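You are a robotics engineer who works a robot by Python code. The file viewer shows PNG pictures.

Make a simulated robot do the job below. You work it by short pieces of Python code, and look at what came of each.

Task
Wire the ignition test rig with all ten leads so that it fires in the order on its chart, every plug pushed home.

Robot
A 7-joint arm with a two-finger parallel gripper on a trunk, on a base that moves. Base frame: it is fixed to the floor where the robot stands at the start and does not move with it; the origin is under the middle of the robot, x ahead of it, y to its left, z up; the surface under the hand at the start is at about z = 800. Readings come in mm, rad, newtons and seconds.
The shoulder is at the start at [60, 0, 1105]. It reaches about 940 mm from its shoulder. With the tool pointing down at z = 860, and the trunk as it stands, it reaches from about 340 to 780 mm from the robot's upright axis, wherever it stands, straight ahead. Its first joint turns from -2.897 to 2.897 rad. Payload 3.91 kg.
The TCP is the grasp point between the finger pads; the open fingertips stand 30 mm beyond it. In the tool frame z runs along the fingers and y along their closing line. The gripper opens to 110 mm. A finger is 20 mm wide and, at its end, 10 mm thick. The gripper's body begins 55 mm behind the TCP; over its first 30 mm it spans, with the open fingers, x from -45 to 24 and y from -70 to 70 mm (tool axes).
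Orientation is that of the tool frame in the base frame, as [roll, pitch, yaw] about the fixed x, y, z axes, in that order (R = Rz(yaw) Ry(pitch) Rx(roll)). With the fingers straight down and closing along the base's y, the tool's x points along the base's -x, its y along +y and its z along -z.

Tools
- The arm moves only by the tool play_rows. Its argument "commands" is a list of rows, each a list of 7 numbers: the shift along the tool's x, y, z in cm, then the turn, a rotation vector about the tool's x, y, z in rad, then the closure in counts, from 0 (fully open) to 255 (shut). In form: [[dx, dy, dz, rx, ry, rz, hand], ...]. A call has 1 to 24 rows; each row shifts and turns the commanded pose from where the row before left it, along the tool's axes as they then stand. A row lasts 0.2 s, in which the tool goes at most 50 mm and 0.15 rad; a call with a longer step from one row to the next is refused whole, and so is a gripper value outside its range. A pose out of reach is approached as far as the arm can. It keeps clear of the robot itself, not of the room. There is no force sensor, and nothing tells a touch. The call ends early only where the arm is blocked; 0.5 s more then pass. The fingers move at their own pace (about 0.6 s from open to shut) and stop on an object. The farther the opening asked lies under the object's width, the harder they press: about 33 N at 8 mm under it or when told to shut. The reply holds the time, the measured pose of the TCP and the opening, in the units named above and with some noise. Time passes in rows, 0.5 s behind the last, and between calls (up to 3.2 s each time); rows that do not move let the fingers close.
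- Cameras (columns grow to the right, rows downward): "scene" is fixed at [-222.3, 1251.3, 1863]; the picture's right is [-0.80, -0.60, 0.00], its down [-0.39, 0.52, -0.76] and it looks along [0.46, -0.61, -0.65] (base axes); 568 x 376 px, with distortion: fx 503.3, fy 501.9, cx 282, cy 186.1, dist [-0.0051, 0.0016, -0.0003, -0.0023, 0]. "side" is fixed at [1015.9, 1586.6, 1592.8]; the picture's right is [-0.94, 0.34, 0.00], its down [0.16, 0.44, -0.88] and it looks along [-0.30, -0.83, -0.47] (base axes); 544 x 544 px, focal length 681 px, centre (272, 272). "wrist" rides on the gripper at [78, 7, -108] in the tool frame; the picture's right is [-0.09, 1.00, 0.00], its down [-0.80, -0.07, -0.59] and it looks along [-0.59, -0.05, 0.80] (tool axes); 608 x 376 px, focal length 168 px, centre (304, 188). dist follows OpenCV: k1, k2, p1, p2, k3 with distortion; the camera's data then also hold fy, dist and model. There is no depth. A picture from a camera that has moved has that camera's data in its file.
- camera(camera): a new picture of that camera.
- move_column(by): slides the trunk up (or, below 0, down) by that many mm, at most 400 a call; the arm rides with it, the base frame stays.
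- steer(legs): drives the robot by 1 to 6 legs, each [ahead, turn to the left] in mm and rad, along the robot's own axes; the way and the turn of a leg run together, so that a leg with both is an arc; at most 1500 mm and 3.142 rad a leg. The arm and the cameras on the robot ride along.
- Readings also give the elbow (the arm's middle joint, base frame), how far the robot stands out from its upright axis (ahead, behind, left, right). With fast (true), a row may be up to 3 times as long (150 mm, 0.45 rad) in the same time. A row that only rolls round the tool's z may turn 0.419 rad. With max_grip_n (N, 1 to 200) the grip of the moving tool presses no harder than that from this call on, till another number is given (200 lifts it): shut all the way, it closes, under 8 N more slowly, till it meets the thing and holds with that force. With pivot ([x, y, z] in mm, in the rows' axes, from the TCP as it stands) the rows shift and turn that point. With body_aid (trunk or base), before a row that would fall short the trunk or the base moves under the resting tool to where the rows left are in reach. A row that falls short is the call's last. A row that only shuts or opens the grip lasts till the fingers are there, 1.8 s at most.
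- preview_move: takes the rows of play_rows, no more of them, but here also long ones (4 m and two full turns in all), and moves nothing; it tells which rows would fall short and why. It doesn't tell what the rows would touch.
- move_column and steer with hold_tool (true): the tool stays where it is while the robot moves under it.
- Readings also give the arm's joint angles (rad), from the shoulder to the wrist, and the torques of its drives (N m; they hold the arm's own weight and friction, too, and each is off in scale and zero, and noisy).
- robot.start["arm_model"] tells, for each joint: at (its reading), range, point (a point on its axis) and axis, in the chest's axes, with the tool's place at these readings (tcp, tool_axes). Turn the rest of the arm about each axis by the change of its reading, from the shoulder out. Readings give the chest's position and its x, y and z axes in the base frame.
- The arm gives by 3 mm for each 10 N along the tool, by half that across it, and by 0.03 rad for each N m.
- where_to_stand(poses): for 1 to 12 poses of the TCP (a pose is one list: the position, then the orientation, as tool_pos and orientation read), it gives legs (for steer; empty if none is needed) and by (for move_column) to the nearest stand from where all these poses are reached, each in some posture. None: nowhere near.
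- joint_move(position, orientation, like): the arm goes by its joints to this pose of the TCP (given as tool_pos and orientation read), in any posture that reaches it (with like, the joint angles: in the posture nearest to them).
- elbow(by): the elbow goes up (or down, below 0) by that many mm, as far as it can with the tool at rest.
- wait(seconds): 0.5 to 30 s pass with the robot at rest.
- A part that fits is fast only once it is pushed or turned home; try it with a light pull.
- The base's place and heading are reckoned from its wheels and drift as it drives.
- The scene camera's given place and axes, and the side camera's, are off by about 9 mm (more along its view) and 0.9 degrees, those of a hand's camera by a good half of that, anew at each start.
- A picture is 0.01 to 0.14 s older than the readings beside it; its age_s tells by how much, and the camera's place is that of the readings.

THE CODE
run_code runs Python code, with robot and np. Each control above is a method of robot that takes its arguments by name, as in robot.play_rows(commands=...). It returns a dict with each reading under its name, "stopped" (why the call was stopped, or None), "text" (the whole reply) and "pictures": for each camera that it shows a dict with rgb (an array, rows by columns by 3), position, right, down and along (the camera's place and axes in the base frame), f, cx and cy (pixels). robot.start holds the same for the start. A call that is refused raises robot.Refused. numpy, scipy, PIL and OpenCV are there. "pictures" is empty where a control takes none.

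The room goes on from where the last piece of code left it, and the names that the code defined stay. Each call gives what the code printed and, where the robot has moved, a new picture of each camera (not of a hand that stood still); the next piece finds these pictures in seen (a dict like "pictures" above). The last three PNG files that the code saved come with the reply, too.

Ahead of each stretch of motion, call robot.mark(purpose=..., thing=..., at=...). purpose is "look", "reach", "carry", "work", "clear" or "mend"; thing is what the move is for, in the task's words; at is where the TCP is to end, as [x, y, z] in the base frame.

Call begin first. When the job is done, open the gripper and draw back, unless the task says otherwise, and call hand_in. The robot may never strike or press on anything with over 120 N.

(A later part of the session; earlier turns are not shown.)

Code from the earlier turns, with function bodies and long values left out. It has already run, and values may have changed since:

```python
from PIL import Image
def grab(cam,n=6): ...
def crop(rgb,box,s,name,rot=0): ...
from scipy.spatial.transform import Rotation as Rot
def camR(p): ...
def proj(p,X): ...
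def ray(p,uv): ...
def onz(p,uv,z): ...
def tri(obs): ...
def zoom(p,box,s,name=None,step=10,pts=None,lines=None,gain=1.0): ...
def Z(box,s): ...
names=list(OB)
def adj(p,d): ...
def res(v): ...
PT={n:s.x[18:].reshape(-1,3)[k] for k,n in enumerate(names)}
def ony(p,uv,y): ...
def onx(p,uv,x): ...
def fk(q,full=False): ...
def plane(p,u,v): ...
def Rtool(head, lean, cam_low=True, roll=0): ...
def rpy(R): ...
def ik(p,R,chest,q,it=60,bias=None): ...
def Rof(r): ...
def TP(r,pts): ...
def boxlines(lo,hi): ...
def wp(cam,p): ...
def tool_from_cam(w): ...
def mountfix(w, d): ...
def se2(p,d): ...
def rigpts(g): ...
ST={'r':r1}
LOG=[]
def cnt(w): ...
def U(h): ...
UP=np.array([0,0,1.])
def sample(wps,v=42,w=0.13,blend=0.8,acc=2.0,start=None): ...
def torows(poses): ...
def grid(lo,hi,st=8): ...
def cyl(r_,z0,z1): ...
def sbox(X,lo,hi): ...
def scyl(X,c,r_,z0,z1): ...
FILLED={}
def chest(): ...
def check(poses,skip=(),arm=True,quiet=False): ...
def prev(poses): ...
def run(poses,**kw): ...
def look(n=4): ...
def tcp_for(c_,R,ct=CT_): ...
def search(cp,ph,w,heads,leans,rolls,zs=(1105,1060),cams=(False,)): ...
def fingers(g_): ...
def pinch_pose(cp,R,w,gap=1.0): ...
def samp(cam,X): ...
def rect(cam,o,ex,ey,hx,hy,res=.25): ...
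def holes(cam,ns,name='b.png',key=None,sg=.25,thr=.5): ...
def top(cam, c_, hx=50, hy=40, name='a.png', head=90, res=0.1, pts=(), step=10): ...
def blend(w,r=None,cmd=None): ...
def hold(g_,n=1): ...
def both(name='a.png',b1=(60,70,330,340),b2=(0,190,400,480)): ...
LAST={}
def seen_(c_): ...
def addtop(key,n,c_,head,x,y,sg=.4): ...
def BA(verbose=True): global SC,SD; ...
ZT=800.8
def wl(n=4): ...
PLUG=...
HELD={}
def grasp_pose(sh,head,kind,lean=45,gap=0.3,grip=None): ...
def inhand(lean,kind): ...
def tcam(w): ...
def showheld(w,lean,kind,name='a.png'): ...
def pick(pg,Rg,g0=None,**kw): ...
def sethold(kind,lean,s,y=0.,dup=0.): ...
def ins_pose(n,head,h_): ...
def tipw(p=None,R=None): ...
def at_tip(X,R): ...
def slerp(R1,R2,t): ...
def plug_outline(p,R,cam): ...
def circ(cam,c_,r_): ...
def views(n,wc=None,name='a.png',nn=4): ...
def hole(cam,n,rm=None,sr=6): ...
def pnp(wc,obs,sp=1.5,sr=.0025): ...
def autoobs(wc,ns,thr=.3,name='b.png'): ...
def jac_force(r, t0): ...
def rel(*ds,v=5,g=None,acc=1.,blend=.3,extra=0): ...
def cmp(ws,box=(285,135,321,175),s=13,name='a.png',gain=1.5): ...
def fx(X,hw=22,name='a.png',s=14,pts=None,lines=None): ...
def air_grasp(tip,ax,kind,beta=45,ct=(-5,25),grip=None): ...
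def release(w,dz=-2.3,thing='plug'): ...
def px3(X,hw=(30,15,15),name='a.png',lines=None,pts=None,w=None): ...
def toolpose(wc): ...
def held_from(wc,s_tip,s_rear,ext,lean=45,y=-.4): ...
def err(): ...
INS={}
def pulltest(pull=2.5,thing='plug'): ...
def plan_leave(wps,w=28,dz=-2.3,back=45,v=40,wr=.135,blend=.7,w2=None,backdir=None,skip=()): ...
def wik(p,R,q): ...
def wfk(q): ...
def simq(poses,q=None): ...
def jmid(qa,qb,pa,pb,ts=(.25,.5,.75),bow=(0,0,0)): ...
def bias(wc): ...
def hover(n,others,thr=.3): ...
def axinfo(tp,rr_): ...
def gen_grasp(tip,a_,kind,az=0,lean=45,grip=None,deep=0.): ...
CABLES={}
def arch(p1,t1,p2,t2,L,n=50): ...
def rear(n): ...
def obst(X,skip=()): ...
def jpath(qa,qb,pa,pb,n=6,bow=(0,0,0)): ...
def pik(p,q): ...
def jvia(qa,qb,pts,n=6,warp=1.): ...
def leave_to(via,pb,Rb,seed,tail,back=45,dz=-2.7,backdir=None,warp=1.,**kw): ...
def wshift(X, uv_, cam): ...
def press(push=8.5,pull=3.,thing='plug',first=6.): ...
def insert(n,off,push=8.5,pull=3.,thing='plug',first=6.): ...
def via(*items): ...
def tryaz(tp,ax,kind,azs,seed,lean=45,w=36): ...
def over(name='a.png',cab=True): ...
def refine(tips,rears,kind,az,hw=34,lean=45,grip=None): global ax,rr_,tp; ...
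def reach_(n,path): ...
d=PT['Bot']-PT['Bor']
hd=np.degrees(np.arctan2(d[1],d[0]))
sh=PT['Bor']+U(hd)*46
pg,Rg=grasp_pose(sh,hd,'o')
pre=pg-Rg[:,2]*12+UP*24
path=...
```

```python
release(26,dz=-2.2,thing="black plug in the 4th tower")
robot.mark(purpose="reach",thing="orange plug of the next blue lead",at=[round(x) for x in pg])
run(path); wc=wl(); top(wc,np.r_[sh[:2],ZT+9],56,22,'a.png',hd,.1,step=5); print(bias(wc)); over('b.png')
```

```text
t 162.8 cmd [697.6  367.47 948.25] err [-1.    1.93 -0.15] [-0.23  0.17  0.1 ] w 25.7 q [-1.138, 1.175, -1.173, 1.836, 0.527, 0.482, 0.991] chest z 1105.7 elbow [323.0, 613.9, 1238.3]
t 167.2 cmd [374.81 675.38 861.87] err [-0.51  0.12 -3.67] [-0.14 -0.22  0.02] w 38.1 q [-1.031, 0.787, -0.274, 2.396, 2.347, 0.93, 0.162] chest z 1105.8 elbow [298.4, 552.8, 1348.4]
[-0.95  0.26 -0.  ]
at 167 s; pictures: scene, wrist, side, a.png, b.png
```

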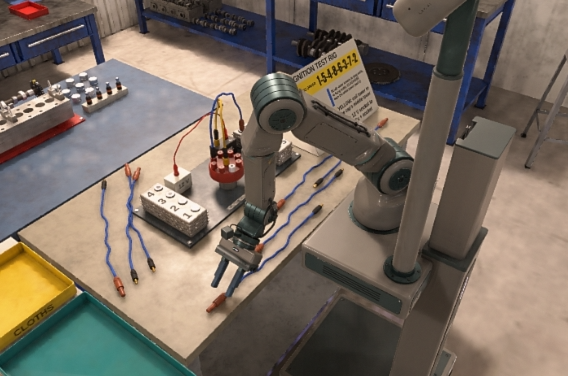

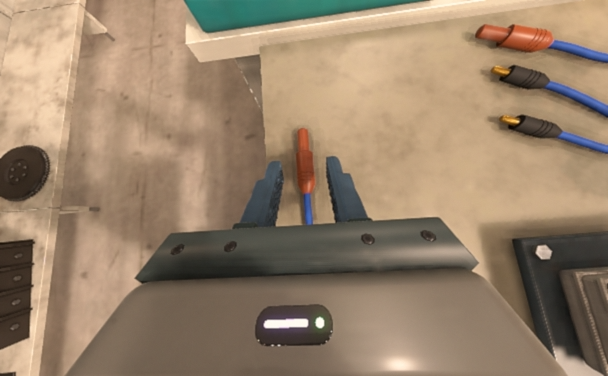

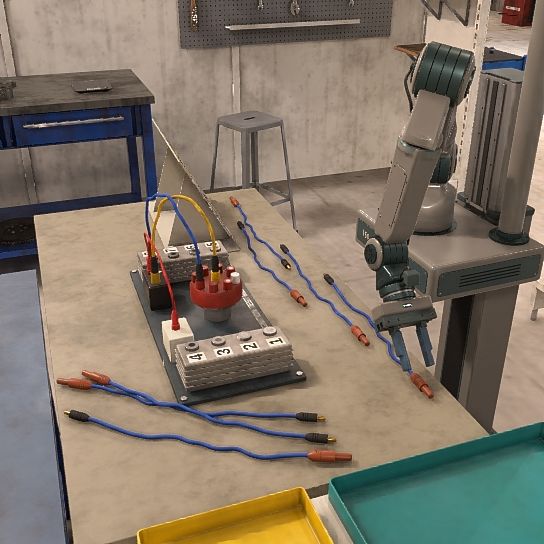

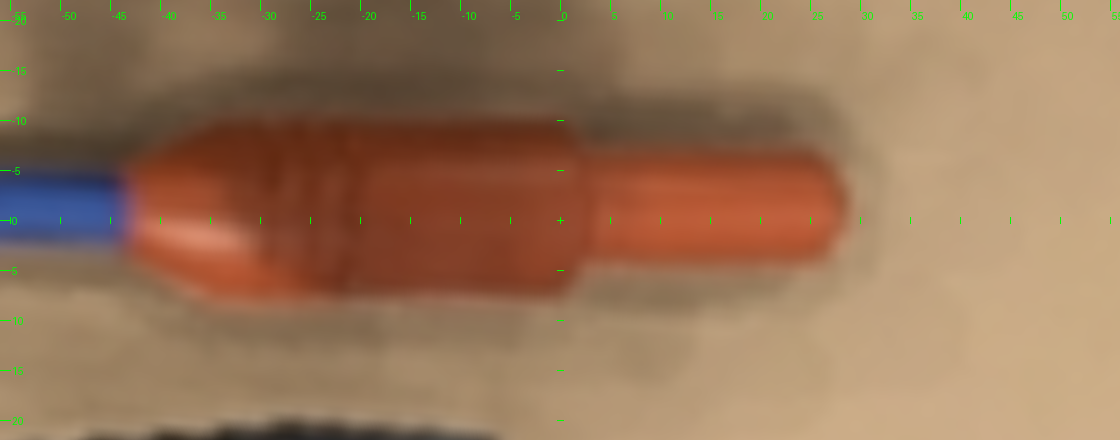

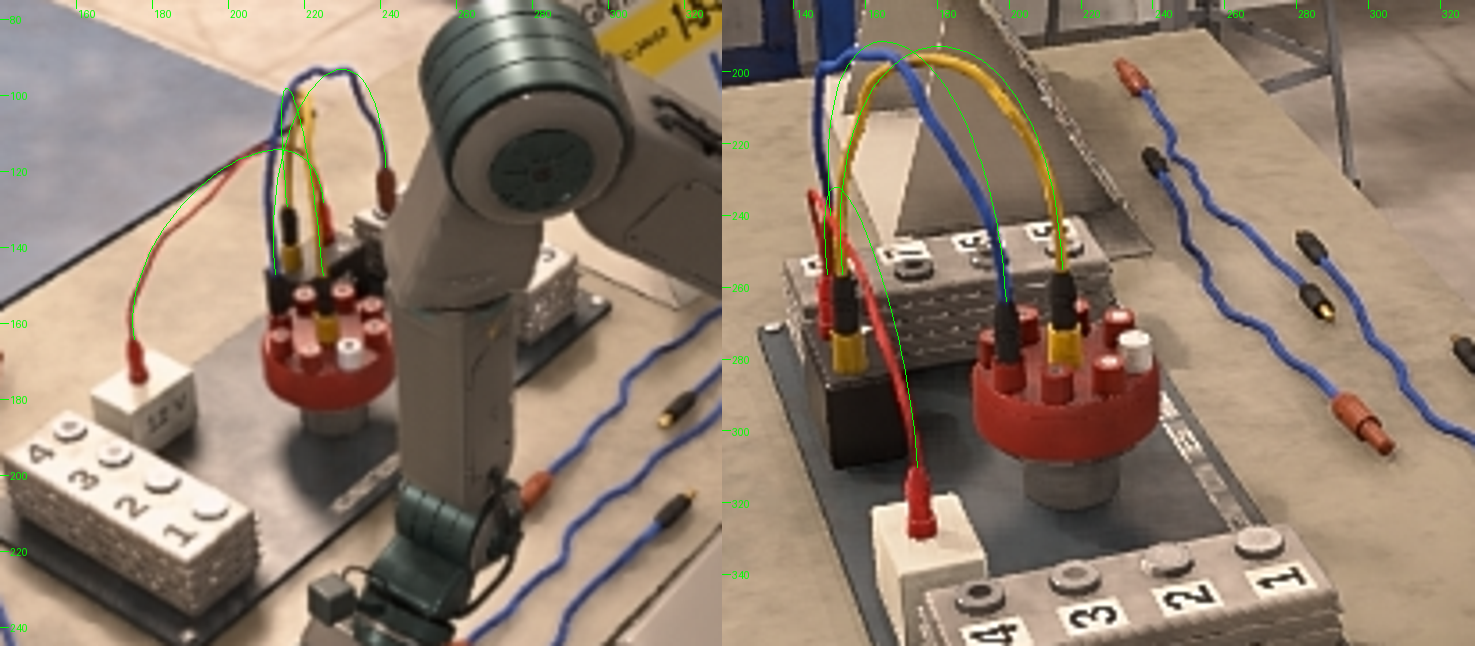

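```python
for P,R,r in LOG:
    if P[2]<880: print(np.round(P),np.round(R[:,2],2),np.round(np.array(r['tool_pos'])-P,1),r['width'],r['t'])
print(toolpose(wc)[0]-ST['P'])
print(PLUG)
```

```text
[873. 114. 862.] [ 0.1  -0.49 -0.86] [-1.5  0.7 -1.4] 32.5 16.3
[875. 109. 834.] [ 0.1  -0.49 -0.86] [0.2 0.4 0.4] 14.0 18.8
[600. 727. 835.] [ 0.45 -0.21 -0.87] [ 0.9  0.5 -0.4] 14.0 25.3
[600. 727. 835.] [ 0.45 -0.21 -0.87] [-0.9  1.1 -2.8] 32.1 25.8
[919. 123. 832.] [ 0.3  -0.6  -0.74] [-0.3  0.8  0.4] 13.9 32.3
[603. 784. 835.] [ 0.57 -0.23 -0.79] [ 0.3  0.1 -0.3] 13.9 39.0
[603. 784. 835.] [ 0.57 -0.23 -0.79] [-0.5  0.1 -1.8] 31.8 39.7
[955.  77. 831.] [ 0.53 -0.59 -0.61] [-0.7  0.6 -0.2] 17.3 47.0
[611. 829. 840.] [ 0.56 -0.18 -0.81] [-0.9 -0.6 -0. ] 17.3 54.2
[611. 829. 840.] [ 0.56 -0.18 -0.81] [-0.5 -1.  -1.7] 32.1 54.9
[446. 783. 858.] [-0.1   0.7  -0.71] [-2.1 -0.7 -1.7] 32.1 62.6
[444. 798. 829.] [-0.09  0.7  -0.71] [-2.9 -0.6 -1.6] 11.7 64.2
[538. 403. 875.] [-0.23  0.06 -0.97] [-0.5  0.2 -1.6] 27.4 78.7
[529. 406. 845.] [-0.2   0.04 -0.98] [-0.6  0.9 -1.7] 11.2 80.3
[362.  46. 860.] [ 0.    0.71 -0.71] [-0.9 -0.8 -1.2] 34.5 94.3
[361.  59. 829.] [ 0.    0.71 -0.71] [ 0.3 -0.5 -1.1] 13.9 96.1
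[550. 137. 851.] [ 0.54 -0.11 -0.84] [-1.  -0.6 -1.5] 13.7 122.4
[533. 382. 862.] [ 0.   -0.71 -0.71] [-1.2  1.7 -3.3] 37.9 135.3
[533. 375. 830.] [-0.01 -0.71 -0.71] [-1.3  1.3 -2.5] 17.1 137.0
[562. 360. 852.] [ 0.16  0.04 -0.99] [-1.   0.7 -1.1] 15.0 154.2
[375. 675. 862.] [ 0.01  0.71 -0.71] [-0.5  0.1 -3.7] 38.1 167.2
[-0.95  0.26 -2.81]
{'r': {'r': 6.0, 'body': 32, 'pin': 14.5, 'pr': 2.0, 'grip': 16.5}, 'k': {'r': 7.2, 'body': 38, 'pin': 15, 'pr': 3.5, 'grip': 20}, 'o': {'r': 9.0, 'body': 44.5, 'pin': 27.3, 'pr': 6.1, 'grip': 23}}
at 167 s; pictures: none, as the robot has not moved
```

```python
sh2=sh[:2]+U(hd)[:2]*0.7+U(hd-90)[:2]*(-1.4)
pg,Rg=grasp_pose(sh2,hd,'o',45,1.6); pg=pg-bias(wc); print(pg)
robot.mark(purpose="reach",thing="orange plug of the next blue lead",at=[round(x) for x in pg])
pick(pg,Rg); w=wl(); showheld(w,45,'o')
```

```text
[374.56 684.34 830.68]
[(('fing', 'table'), (1.6, 3)), (('body', 'table'), (37.0, 5)), (('arm', 'table'), (122.8, 3))]
t 168.9 cmd [374.56 684.34 830.68] err [-2.86  0.26 -1.08] [ 0.21 -0.02  0.11] w 17.1 q [-1.035, 0.883, -0.251, 2.349, 2.402, 0.969, 0.131] chest z 1105.8 elbow [307.8, 571.2, 1318.2]
torque change [ 0.09  1.69 -0.44  0.25  0.18 -0.62 -0.02]
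at 169 s; pictures: scene, wrist, side, a.png
```

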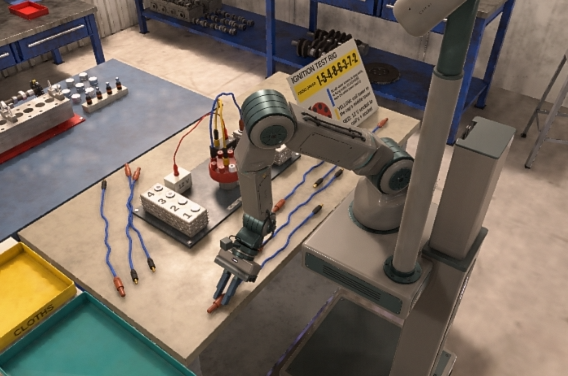

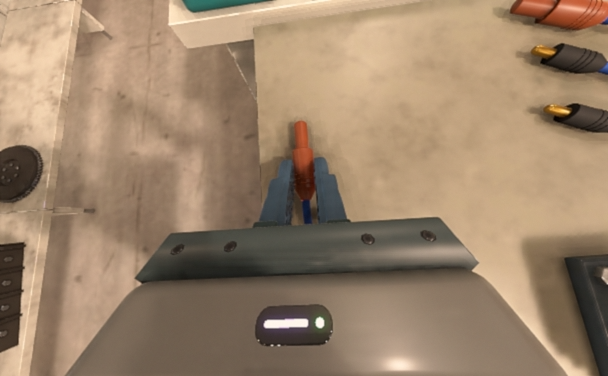

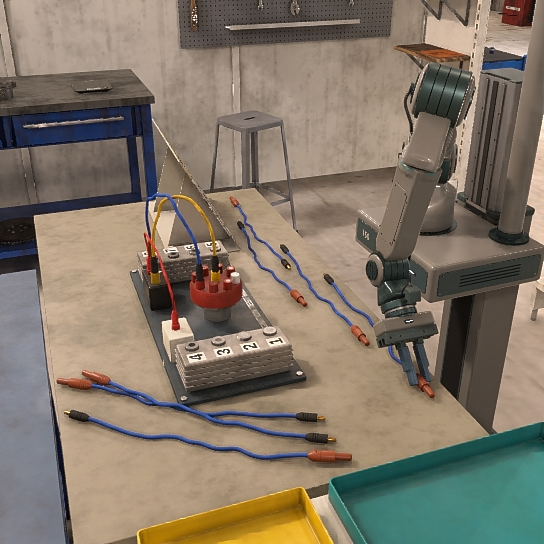

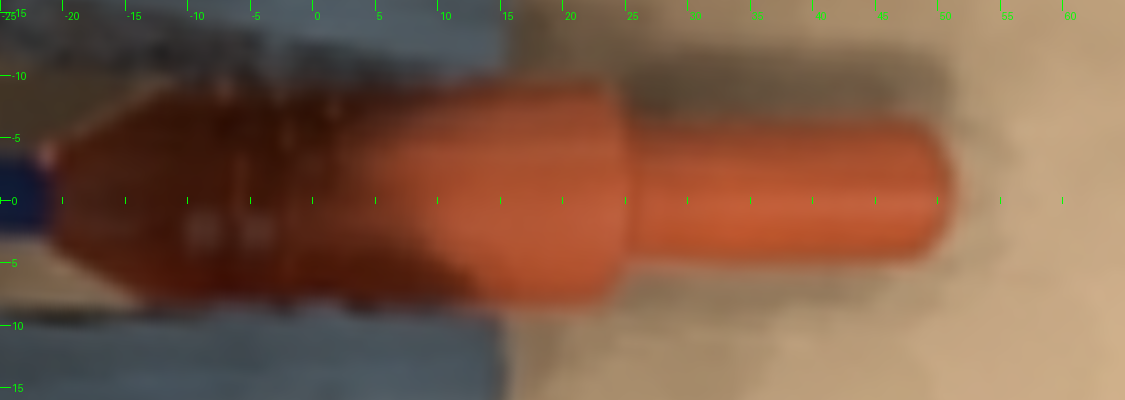

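```python
sethold('o',45,50.3,-.6)
p4,R4=ins_pose('W4',-60,9)
X0=ST['P']+ST['R']@HELD['tip']; print(X0)
R0=ST['R']; Rv=Rtool(hd-180,45,True)
Ra=slerp(R0,Rv,.15); Rb=slerp(R0,Rv,.6)
path=sample(via((X0+[0,5,30],Ra),((392,740,875),Rb),((470,715,905),Rtool(-86,45,True)),((640,640,925),Rtool(-72,45,True)),(PT['W4']+[-22,14,42],R4),(PT['W4']+[0,0,20],R4,.5),(PT['W4']+UP*9,R4,.35)),v=40,w=.135,blend=.8)
check(path,skip=('W4',))
for p,R,_ in path: print(np.round(p+R@HELD['tip']),end=' ')
```

```text
[375.31 748.78 811.4 ]
25 rows; nearest [(('fing', 'table'), (7.2, 0)), (('body', 'table'), (45.3, 0)), (('fing', 'blockL'), (49.6, 24)), (('fing', 'W3'), (49.7, 24)), (('fing', 'box'), (73.3, 24)), (('fing', '~red'), (74.4, 24))]
 q end [-1.1   1.72 -1.34  0.91 -0.11  1.26  0.26  0.03  0.  ] 
 min [-1.64  0.87 -1.35  0.55 -0.12  0.56  0.22  0.    0.  ] 
 max [-1.1   1.72 -0.57  1.99  0.85  2.01  0.78 56.05 27.46]  max step [0.44 0.11 0.32 0.35 1.55 0.4  0.2 ]
[375. 750. 815.] [376. 752. 827.] [377. 753. 839.] [379. 753. 846.] [382. 751. 852.] [385. 748. 858.] [389. 745. 865.] [394. 741. 872.] [406. 736. 878.] [421. 731. 883.] [437. 726. 889.] [454. 720. 896.] [475. 712. 903.] [506. 699. 909.] [541. 684. 913.] [577. 668. 918.] [612. 651. 921.] [646. 632. 923.] [677. 608. 923.] [707. 584. 921.] [735. 561. 918.] [755. 545. 910.] [767. 537. 898.] [772. 534. 889.] [773. 533. 885.]
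at 169 s; pictures: none, as the robot has not moved
```

```python
def tvia(qa,qb,pts,n=8,warp=1.):
    """like jvia, but pts are places of the held tip"""
    pts=np.array(pts,float); s=np.r_[0,np.cumsum(np.linalg.norm(np.diff(pts,axis=0),axis=1))]; s/=s[-1]; out=[]
    for t in np.linspace(0,1,n+1)[1:-1]:
        X=np.array([np.interp(t,s,pts[:,i]) for i in range(3)]); q0=qa+(qb-qa)*t**warp; R=wfk(q0)[1]
        for _ in range(3): R=wfk(pik(at_tip(X,R),q0))[1]
        out.append((X,R))
    return out
qa=np.array(ST['r']['joint angles']); qb=wik(p4,R4,np.array([-1.1,1.72,-1.34,.91,-.11,1.26,.26]))[0]; print(qb)
for X,R in tvia(qa,qb,[X0+[0,0,25],(400,735,875),(470,715,905),(640,640,925),PT['W4']+[-22,14,42]]):
    print(X.round(),'z',R[:,2],'plug',R@HELD['ax'])
```

```text
[-1.1   1.72 -1.34  0.91 -0.11  1.26  0.26]
[408. 733. 879.] z [ 0.56  0.71 -0.42] plug [0.96 0.27 0.07]
[459. 718. 900.] z [ 0.47  0.79 -0.39] plug [0.88 0.45 0.16]
[511. 697. 910.] z [ 0.34  0.84 -0.43] plug [0.73 0.65 0.2 ]
[563. 674. 916.] z [ 0.2   0.8  -0.57] plug [0.5  0.85 0.13]
[615. 651. 922.] z [ 0.1   0.63 -0.77] plug [ 0.24  0.97 -0.1 ]
[663. 621. 924.] z [ 0.12  0.28 -0.95] plug [ 0.05  0.87 -0.48]
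[707. 584. 921.] z [ 0.22 -0.19 -0.96] plug [-0.02  0.53 -0.85]
at 169 s; pictures: none, as the robot has not moved
```

```python
def showq(path):
    c_,cR=chest(); q=np.array(ST['r']['joint angles'])
    for p,R,_ in path:
        q,e1,e2=ik(cR.T@(p-c_),cR.T@R,np.zeros(3),q); print(np.round(p+R@HELD['tip']),'z',R[:,2],q,round(e1,1))
Rm=Rtool(80,40,False)
path=sample(via((X0+[4,0,30],R0),((460,742,868),slerp(Rm,R4,.08)),((560,715,895),slerp(Rm,R4,.33)),((665,640,922),slerp(Rm,R4,.72)),(PT['W4']+[-22,16,42],R4),(PT['W4']+[0,0,20],R4,.5),(PT['W4']+UP*9,R4,.35)),v=40,w=.135,blend=.8)
check(path,skip=('W4',)); showq(path)
```

```text
19 rows; nearest [(('fing', 'table'), (9.2, 0)), (('body', 'table'), (45.3, 0)), (('fing', 'blockL'), (49.6, 18)), (('fing', 'W3'), (49.7, 18)), (('fing', 'box'), (73.3, 18)), (('fing', '~red'), (74.4, 18))]
 q end [-1.08  1.66 -1.21  0.91 -0.26  1.28  0.33  0.02  0.  ] 
 min [-1.51  0.85 -1.21  0.91 -0.27  0.55  0.28  0.    0.  ] 
 max [-1.08  1.66 -0.57  2.01  0.88  1.43  0.56  0.05  0.02]  max step [0.42 0.06 0.32 0.34 1.52 0.42 0.15]
[379. 749. 819.] z [ 0.02  0.7  -0.71] [-1.46  0.86 -0.57  2.01  0.88  0.55  0.28] 0.0
[395. 748. 838.] z [ 0.03  0.68 -0.74] [-1.49  0.85 -0.65  1.97  0.81  0.64  0.36] 0.0
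[425. 745. 855.] z [ 0.06  0.62 -0.78] [-1.51  0.88 -0.74  1.88  0.71  0.78  0.46] 0.0
[460. 741. 867.] z [ 0.09  0.53 -0.84] [-1.5   0.94 -0.82  1.76  0.62  0.92  0.54] 0.0
[493. 734. 876.] z [ 0.1   0.44 -0.89] [-1.47  1.   -0.87  1.63  0.52  1.05  0.56] 0.0
[525. 725. 885.] z [ 0.1   0.33 -0.94] [-1.43  1.07 -0.91  1.5   0.43  1.16  0.56] 0.0
[555. 714. 893.] z [ 0.11  0.22 -0.97] [-1.39  1.13 -0.94  1.38  0.34  1.25  0.54] 0.0
[579. 701. 898.] z [ 0.12  0.11 -0.99] [-1.35  1.19 -0.97  1.28  0.26  1.32  0.52] 0.0
[601. 686. 903.] z [ 0.14 -0.   -0.99] [-1.33  1.24 -1.    1.2   0.18  1.37  0.48] 0.0
[623. 670. 909.] z [ 0.16 -0.11 -0.98] [-1.3   1.29 -1.03  1.13  0.11  1.41  0.44] 0.0
[645. 654. 915.] z [ 0.19 -0.22 -0.96] [-1.27  1.35 -1.06  1.07  0.03  1.43  0.4 ] 0.0
[668. 634. 919.] z [ 0.22 -0.32 -0.92] [-1.25  1.4  -1.09  1.03 -0.04  1.42  0.36] 0.0
[692. 611. 919.] z [ 0.26 -0.42 -0.87] [-1.23  1.45 -1.13  1.01 -0.11  1.39  0.33] 0.0
[716. 585. 918.] z [ 0.3  -0.51 -0.81] [-1.2   1.51 -1.16  1.01 -0.18  1.34  0.31] 0.0
[739. 562. 916.] z [ 0.33 -0.57 -0.75] [-1.17  1.57 -1.2   1.   -0.23  1.3   0.31] 0.0
[757. 546. 909.] z [ 0.35 -0.61 -0.72] [-1.14  1.61 -1.21  0.98 -0.26  1.27  0.31] 0.0
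[767. 537. 898.] z [ 0.35 -0.61 -0.71] [-1.11  1.63 -1.21  0.94 -0.27  1.27  0.32] 0.0
[772. 534. 889.] z [ 0.35 -0.61 -0.71] [-1.09  1.65 -1.21  0.92 -0.26  1.27  0.33] 0.0
[773. 533. 885.] z [ 0.35 -0.61 -0.71] [-1.08  1.66 -1.21  0.91 -0.26  1.28  0.33] 0.0
at 169 s; pictures: none, as the robot has not moved
```

```python
print(robot.start['arm_model'].keys() if hasattr(robot.start['arm_model'],'keys') else robot.start['arm_model'])
print(wfk(qa)[0],ST['P'])
import types
used=set()
for k,v in list(globals().items()):
    if isinstance(v,types.FunctionType):
        def names(co):
            s=set(co.co_names)
            for c in co.co_consts:
                if isinstance(c,types.CodeType): s|=names(c)
            return s
        used|={n for n in names(v.__code__) if n in globals() and not callable(globals()[n]) and not isinstance(globals()[n],types.ModuleType)}
print(sorted(used))
print(robot.start['arm_model']['tool_axes'])
```

```text
dict_keys(['at', 'range', 'point', 'axis', 'slides', 'tcp', 'tool_axes'])
[370.44 683.93 828.95] [374.56 684.34 830.68]
['BODY', 'CABLES', 'CAL', 'CAM', 'CAMB', 'FILLED', 'FING', 'HELD', 'INS', 'JA', 'JP', 'LAST', 'LOG', 'OB', 'OBS', 'PICS', 'PLUG', 'PM', 'PRI', 'PT', 'R0', 'RM', 'RNG', 'SC', 'SD', 'SH', 'SR', 'ST', 'TCP0', 'TOBS', 'TOOLCAM', 'UP', 'ZT', 'ax', 'cams0', 'q0', 'r_', 'robot', 'rr_', 'sc0', 'sd0', 'tp', 'x']
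[[-1.0, 0.0, -0.0001], [0.0, 1.0, 0.0001], [0.0001, 0.0001, -1.0]]
at 169 s; pictures: none, as the robot has not moved
```

```python
R0=Rot.from_matrix(np.array(robot.start['arm_model']['tool_axes']).T).as_matrix()
print(np.degrees(Rot.from_matrix(wfk(qa)[1]@ST['R'].T).as_rotvec()))
Rs_=ST['R']; Rm=Rtool(80,40,False)
path=sample(via((X0+[4,0,30],Rs_),((460,742,868),slerp(Rm,R4,.08)),((560,715,895),slerp(Rm,R4,.33)),((665,640,922),slerp(Rm,R4,.72)),(PT['W4']+[-22,16,42],R4),(PT['W4']+[0,0,20],R4,.5),(PT['W4']+UP*9,R4,.35)),v=40,w=.135,blend=.8)
check(path,skip=('W4',)); showq(path)
```

```text
[0.14 0.   0.03]
19 rows; nearest [(('fing', 'table'), (9.2, 0)), (('body', 'table'), (45.3, 0)), (('fing', 'blockL'), (49.6, 18)), (('fing', 'W3'), (49.7, 18)), (('fing', 'box'), (73.3, 18)), (('fing', '~red'), (74.4, 18))]
 q end [-0.99  1.26 -0.94  1.09  0.1   1.05  1.58  0.01  0.  ] 
 min [-1.15  0.62 -0.95  1.09  0.1   0.39  0.16  0.    0.  ] 
 max [-0.89  1.26 -0.23  2.34  2.37  1.08  1.7   0.05  0.01]  max step [0.1  0.08 0.16 0.13 0.47 0.18 0.41]
[379. 749. 819.] z [ 0.02  0.7  -0.71] [-1.03  0.85 -0.26  2.34  2.37  0.93  0.16] 0.0
[395. 748. 838.] z [ 0.03  0.68 -0.74] [-1.02  0.77 -0.27  2.33  2.3   0.84  0.23] 0.0
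[425. 745. 855.] z [ 0.06  0.62 -0.78] [-1.    0.69 -0.28  2.28  2.18  0.67  0.38] 0.0
[460. 741. 867.] z [ 0.09  0.53 -0.84] [-0.94  0.64 -0.25  2.2   1.93  0.49  0.6 ] 0.0
[493. 734. 876.] z [ 0.1   0.44 -0.89] [-0.89  0.62 -0.23  2.09  1.46  0.39  1.02] 0.0
[525. 725. 885.] z [ 0.1   0.33 -0.94] [-0.99  0.65 -0.39  1.96  1.05  0.48  1.38] 0.0
[555. 714. 893.] z [ 0.11  0.22 -0.97] [-1.07  0.7  -0.53  1.83  0.83  0.6   1.55] 0.0
[579. 701. 898.] z [ 0.12  0.11 -0.99] [-1.12  0.75 -0.63  1.72  0.68  0.71  1.64] 0.0
[601. 686. 903.] z [ 0.14 -0.   -0.99] [-1.14  0.81 -0.71  1.62  0.57  0.81  1.68] 0.0
[623. 670. 909.] z [ 0.16 -0.11 -0.98] [-1.15  0.87 -0.76  1.52  0.48  0.9   1.7 ] 0.0
[645. 654. 915.] z [ 0.19 -0.22 -0.96] [-1.14  0.93 -0.81  1.43  0.39  0.98  1.7 ] 0.0
[668. 634. 919.] z [ 0.22 -0.32 -0.92] [-1.13  0.99 -0.84  1.34  0.32  1.03  1.68] 0.0
[692. 611. 919.] z [ 0.26 -0.42 -0.87] [-1.11  1.05 -0.88  1.27  0.25  1.07  1.66] 0.0
[716. 585. 918.] z [ 0.3  -0.51 -0.81] [-1.09  1.11 -0.91  1.21  0.18  1.08  1.62] 0.0
[739. 562. 916.] z [ 0.33 -0.57 -0.75] [-1.06  1.17 -0.94  1.17  0.13  1.08  1.6 ] 0.0
[757. 546. 909.] z [ 0.35 -0.61 -0.72] [-1.03  1.21 -0.95  1.13  0.1   1.08  1.58] 0.0
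[767. 537. 898.] z [ 0.35 -0.61 -0.71] [-1.    1.24 -0.94  1.1   0.1   1.06  1.58] 0.0
[772. 534. 889.] z [ 0.35 -0.61 -0.71] [-0.99  1.26 -0.94  1.09  0.1   1.05  1.58] 0.0
[773. 533. 885.] z [ 0.35 -0.61 -0.71] [-0.99  1.26 -0.94  1.09  0.1   1.05  1.58] 0.0
at 169 s; pictures: none, as the robot has not moved
```

```python
Rm=Rtool(98,38,False)
path=sample(via((X0+[2,0,30],Rs_),((440,742,868),slerp(Rm,R4,.14)),((545,715,895),slerp(Rm,R4,.42)),((665,640,922),slerp(Rm,R4,.76)),(PT['W4']+[-22,16,42],R4),(PT['W4']+[0,0,20],R4,.5),(PT['W4']+UP*9,R4,.35)),v=40,w=.135,blend=.8)
w_=check(path,skip=('W4',))
robot.mark(purpose="carry",thing="orange plug to well 4",at=[round(x) for x in p4])
if w_[0][1][0]>3:
    run(path+path[-1:]); off=hover('W4',['W3','W2','W1']); over('c.png')
```

```text
18 rows; nearest [(('fing', 'table'), (9.1, 0)), (('body', 'table'), (45.3, 0)), (('fing', 'blockL'), (49.6, 17)), (('fing', 'W3'), (49.7, 17)), (('fing', 'box'), (73.3, 17)), (('fing', '~red'), (74.4, 17))]
 q end [-1.    1.28 -0.97  1.09  0.15  1.05  1.56  0.01  0.  ] 
 min [-1.19  0.65 -0.98  1.09  0.15  0.54  0.16  0.    0.  ] 
 max [-0.95  1.28 -0.25  2.34  2.36  1.1   1.6   0.06  0.02]  max step [0.08 0.08 0.13 0.13 0.39 0.16 0.34]
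t 172.8 cmd [763.61 550.49 949.9 ] err [-0.81  2.71 -1.1 ] [-0.36 -0.13 -0.2 ] w 17.0 q [-1.021, 1.302, -1.025, 1.093, 0.206, 1.059, 1.534] chest z 1105.4 elbow [360.5, 609.1, 1186.6]
tip est [-0.75  1.16  8.42]
pnp shift [ 0.52  3.2  -1.12  0.05 -0.12 -0.08] sd [0.49 0.51 0.48] res {'W3': (0.1, 0.4), 'W1': (0.0, -0.2)}
tip off [-0.24  4.36  7.3 ] axis tilt [ 0.24 -0.24]
at 173 s; pictures: scene, wrist, side, a.png, b.png, c.png
```

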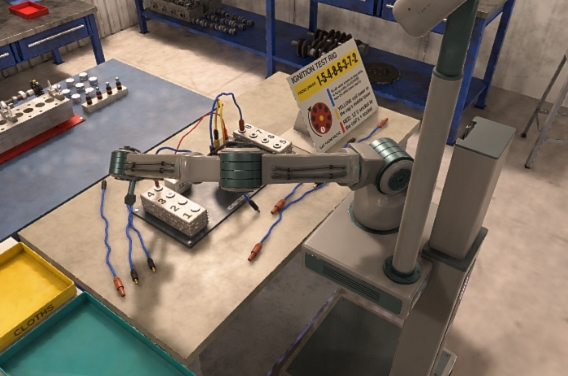

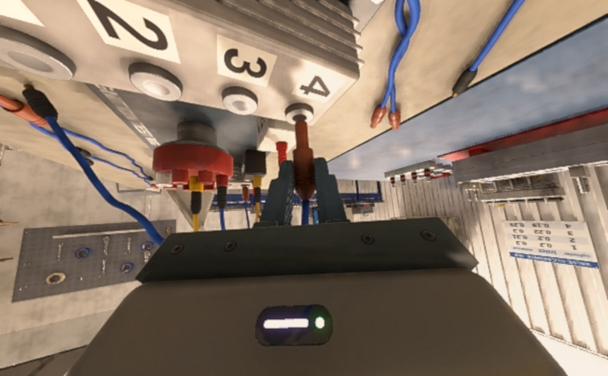

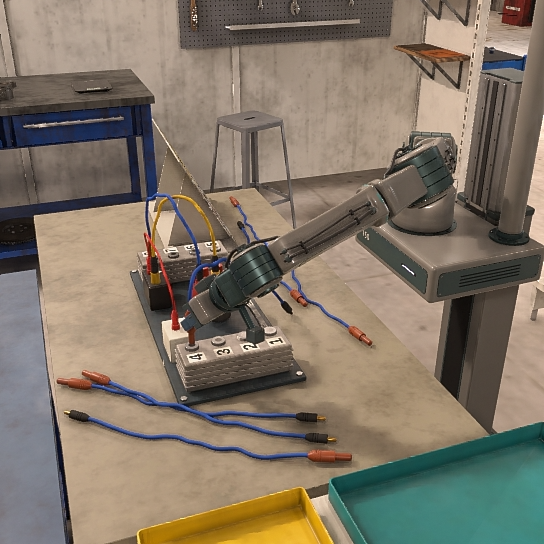

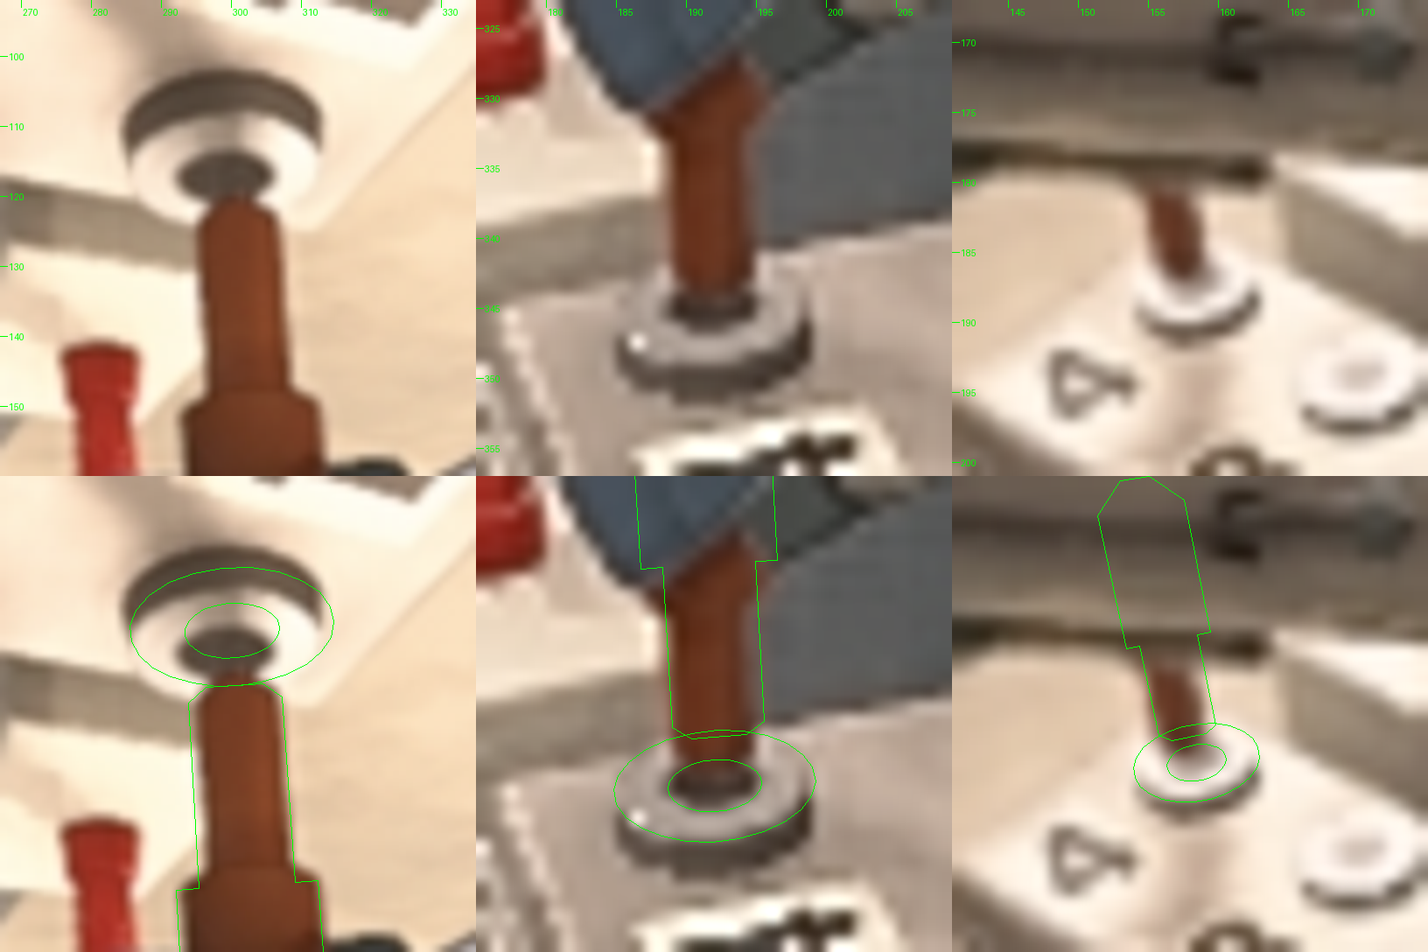

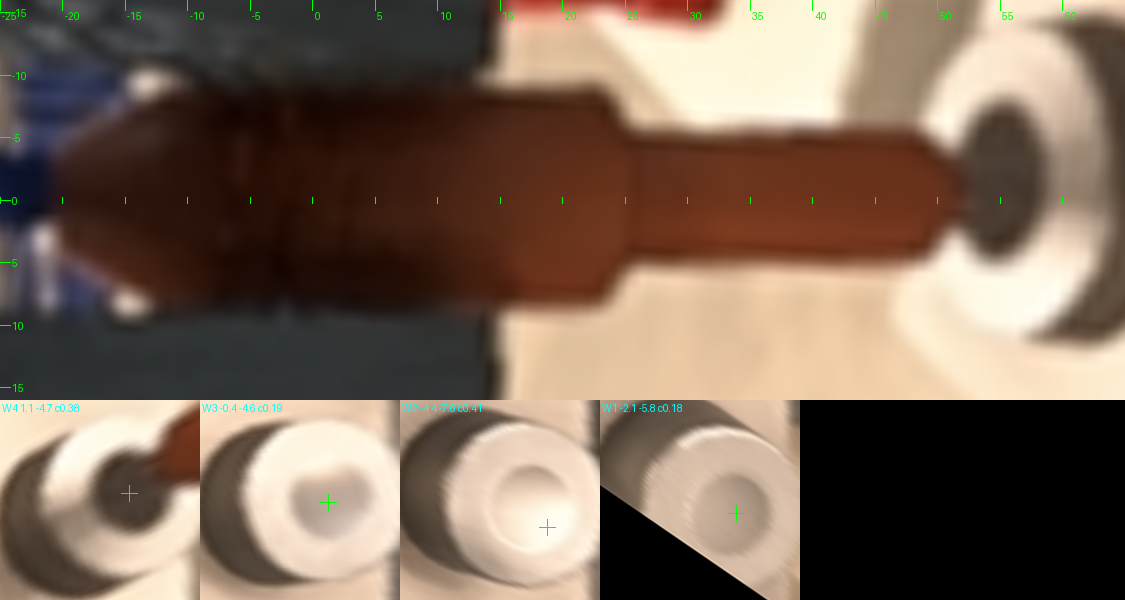

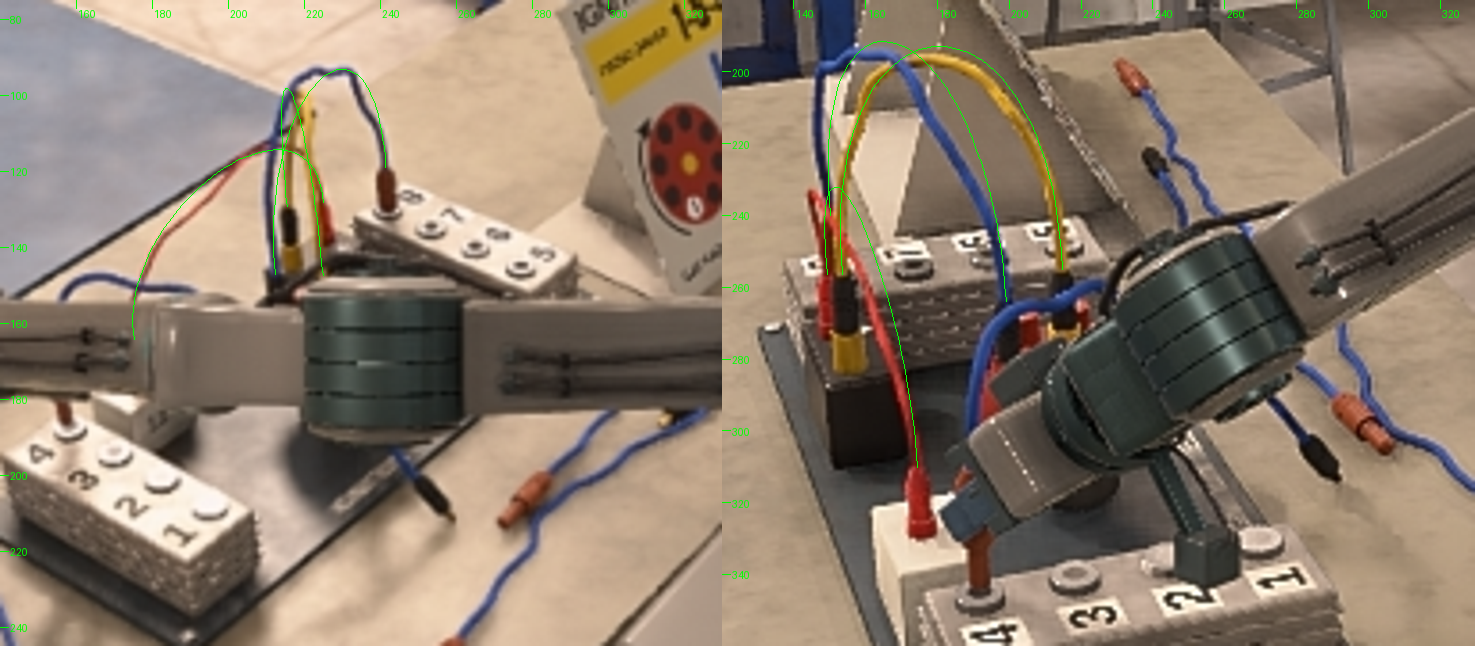

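```python
off=hover('W4',['W3','W1'],thr=.45)
```

```text
tip est [-0.82  1.27  8.43]
pnp shift [ 0.14  2.75 -2.08  0.07 -0.08 -0.11] sd [0.5  0.41 0.43] res {'W4': (-0.3, -0.1), 'W3': (0.4, 0.4), 'W1': (-0.0, -0.2)}
tip off [-0.82  3.99  6.29] axis tilt [ 0.19 -0.22]
at 173 s; pictures: a.png, b.png
```

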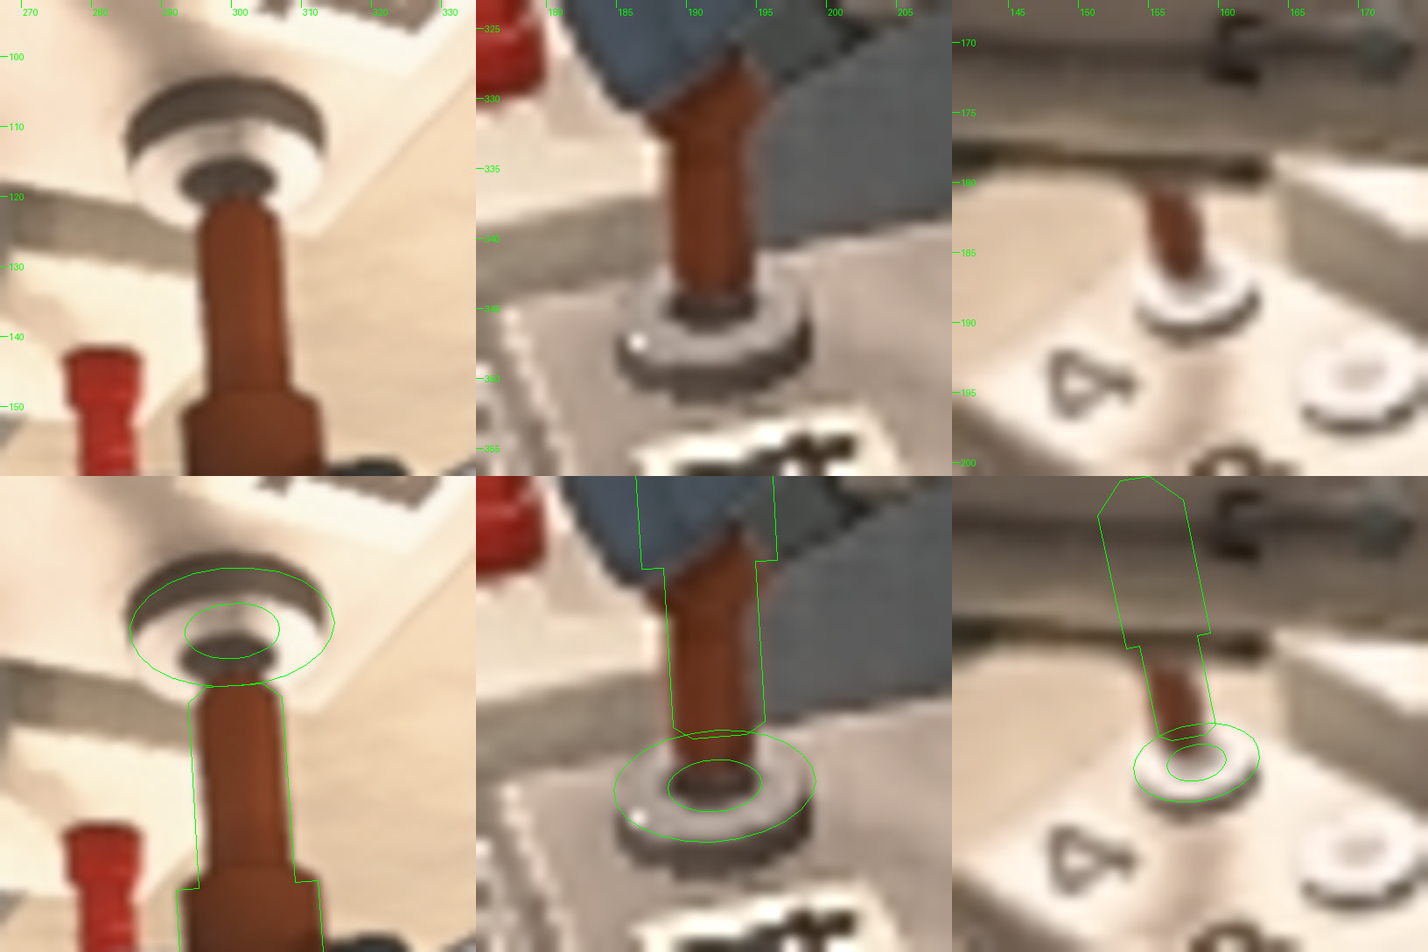

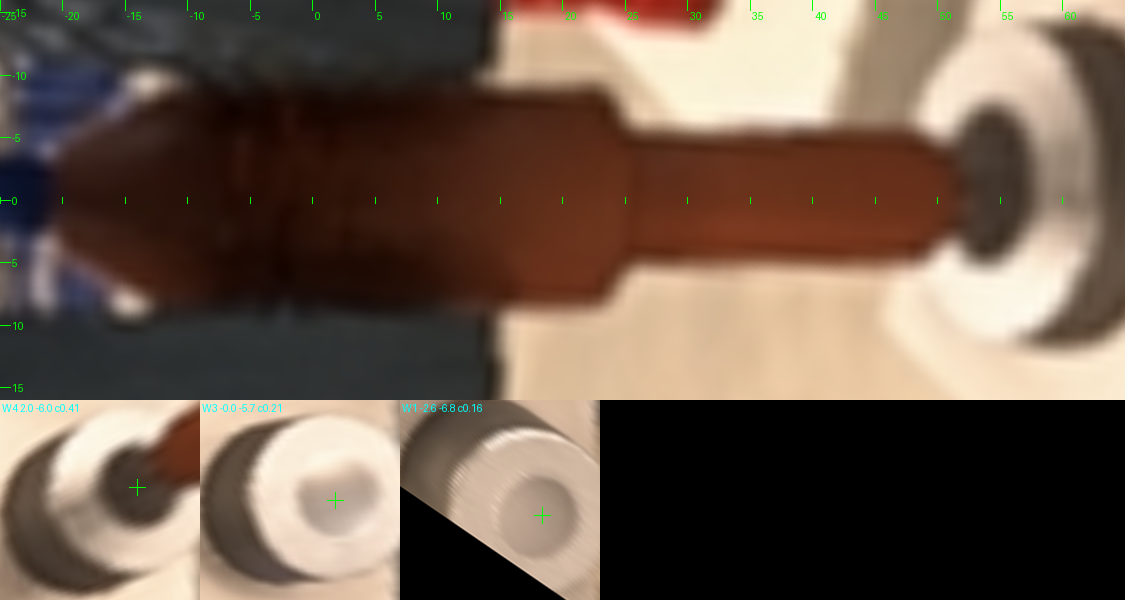

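```python
insert('W4',[-.7,3.9,6.3],push=8.5,pull=2.3,thing="orange plug in well 4",first=7)
```

```text
t 174.7 cmd [764.31 546.59 936.6 ] err [-1.71  4.11 -3.4 ] [-0.2  -0.19 -0.13] w 17.0 q [-1.019, 1.314, -1.016, 1.105, 0.211, 1.035, 1.541] chest z 1105.4 elbow [361.6, 606.8, 1180.0]
entered: err change [-0.9  1.4 -2.3] force [0.53 2.71 0.28]
!! None t: 176.4
tool_pos: [762.0, 551.5, 915.5]
orientation: [3.136, 0.794, 2.097]
width: 17.0
joint angles: [-1.014, 1.349, -1.005, 1.096, 0.215, 1.012, 1.562]
joint torques: [5.4, -12.81, -2.25, 1.42, 0.44, 0.44, 0.13]
elbow: [358.3, 609.6, 1168.8]
joints allow a turn about the tool's z of: [1.745, -5.061]
trunk travel left (down, up): [-550.0, 60.0]
robot x, y, heading: [85.5, 294.2, 0.029]
stands out: [721.0, 255.0, 428.0, 258.0]
chest position: [85.8, 298.7, 1104.1]
chest axes: [[0.9996, 0.0293, 0.0015], [-0.0293, 0.9996, -0.0005], [-0.0015, 0.0005, 1.0]]
at 176 s; pictures: scene, wrist, side
```

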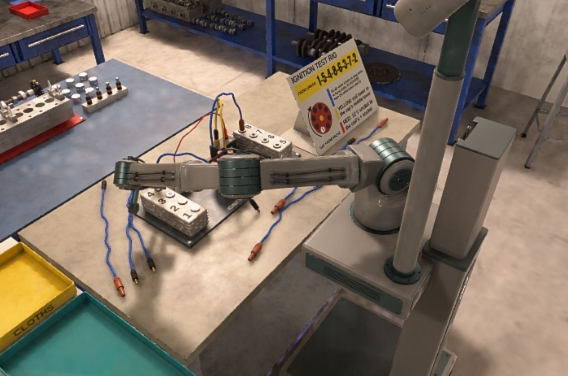

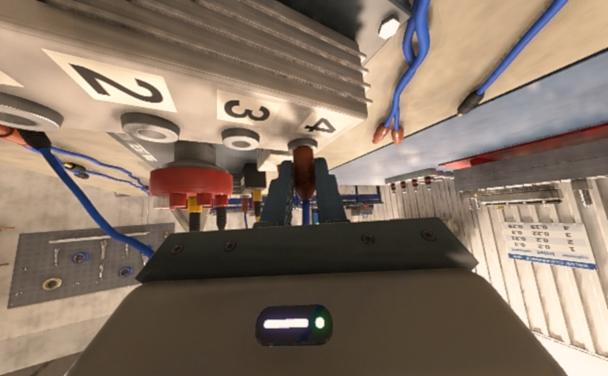

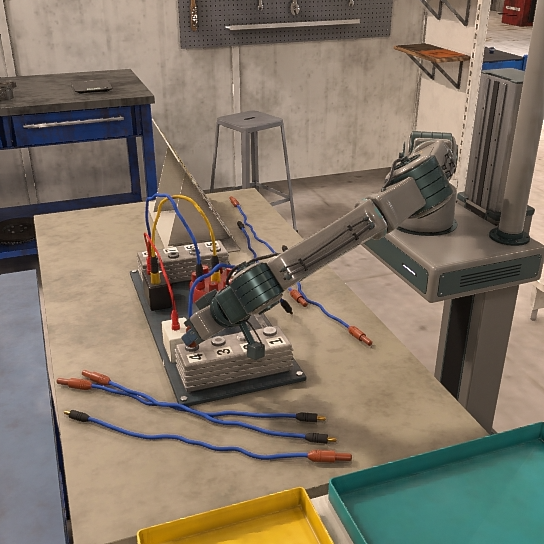

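```python
print(ST['P'],err(),'give',err()[2]-INS['base'],'force',jac_force(ST['r'],INS['t0'])); LAST['press']=wl(5)
v=proj(tcam(LAST['press']),HELD['tip']-HELD['ax']*PLUG[HELD['kind']]['pin'])[0]; u,v=int(v[0]),int(v[1])
cmp([LAST['in'],LAST['press']],box=(u-24,v-24,u+24,v+20),s=13,gain=1.4)
```

```text
[765.37 544.75 907.8 ] [-3.37  6.75  7.7 ] give 9.099999999999955 force [-2.49  7.7  18.46]
at 176 s; pictures: a.png
```

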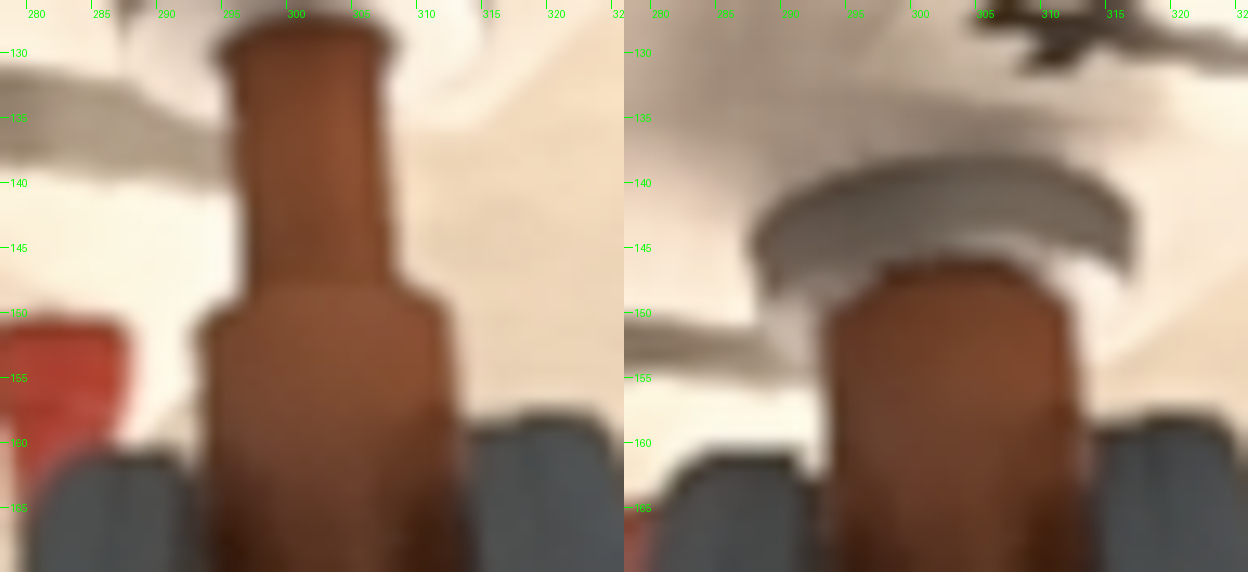

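```python
for P,R,r in LOG:
    if 138<r['t']<150 or r['t']>170: print(r['t'],np.round(P,1),r['tool_pos'],np.round(np.array(r['tool_pos'])-P,1),r['width'])
I1=showheld(LAST['in'],45,'o',None); I2=showheld(LAST['press'],45,'o',None)
im=Image.new('RGB',(I1.width,I1.height*2)); im.paste(I1,(0,0)); im.paste(I2,(0,I1.height)); im.save('b.png')
t3=fx(PT['W4']+[0,0,5],hw=14,s=22)
```

```text
140.3 [488.5  74.3 959.5] [486.8, 74.5, 959.6] [-1.7  0.2  0.1] 17.1
143.1 [755.4 133.  951.9] [753.6, 133.0, 951.0] [-1.8  0.  -0.9] 17.1
144.7 [757.5 132.8 936.1] [755.0, 132.2, 934.0] [-2.5 -0.6 -2.1] 17.1
146.4 [759.7 133.2 906.8] [754.6, 132.9, 914.9] [-5.1 -0.3  8.1] 17.1
147.9 [757.5 132.8 919.1] [755.4, 132.8, 916.3] [-2.1  0.  -2.8] 17.1
148.7 [757.5 132.8 916.9] [756.5, 134.2, 914.9] [-1.   1.4 -2. ] 32.1
172.8 [763.6 550.5 949.9] [762.8, 553.2, 948.8] [-0.8  2.7 -1.1] 17.0
174.7 [764.3 546.6 936.6] [762.6, 550.7, 933.2] [-1.7  4.1 -3.4] 17.0
176.4 [765.4 544.7 907.8] [762.0, 551.5, 915.5] [-3.4  6.8  7.7] 17.0
at 176 s; pictures: b.png, a.png
```

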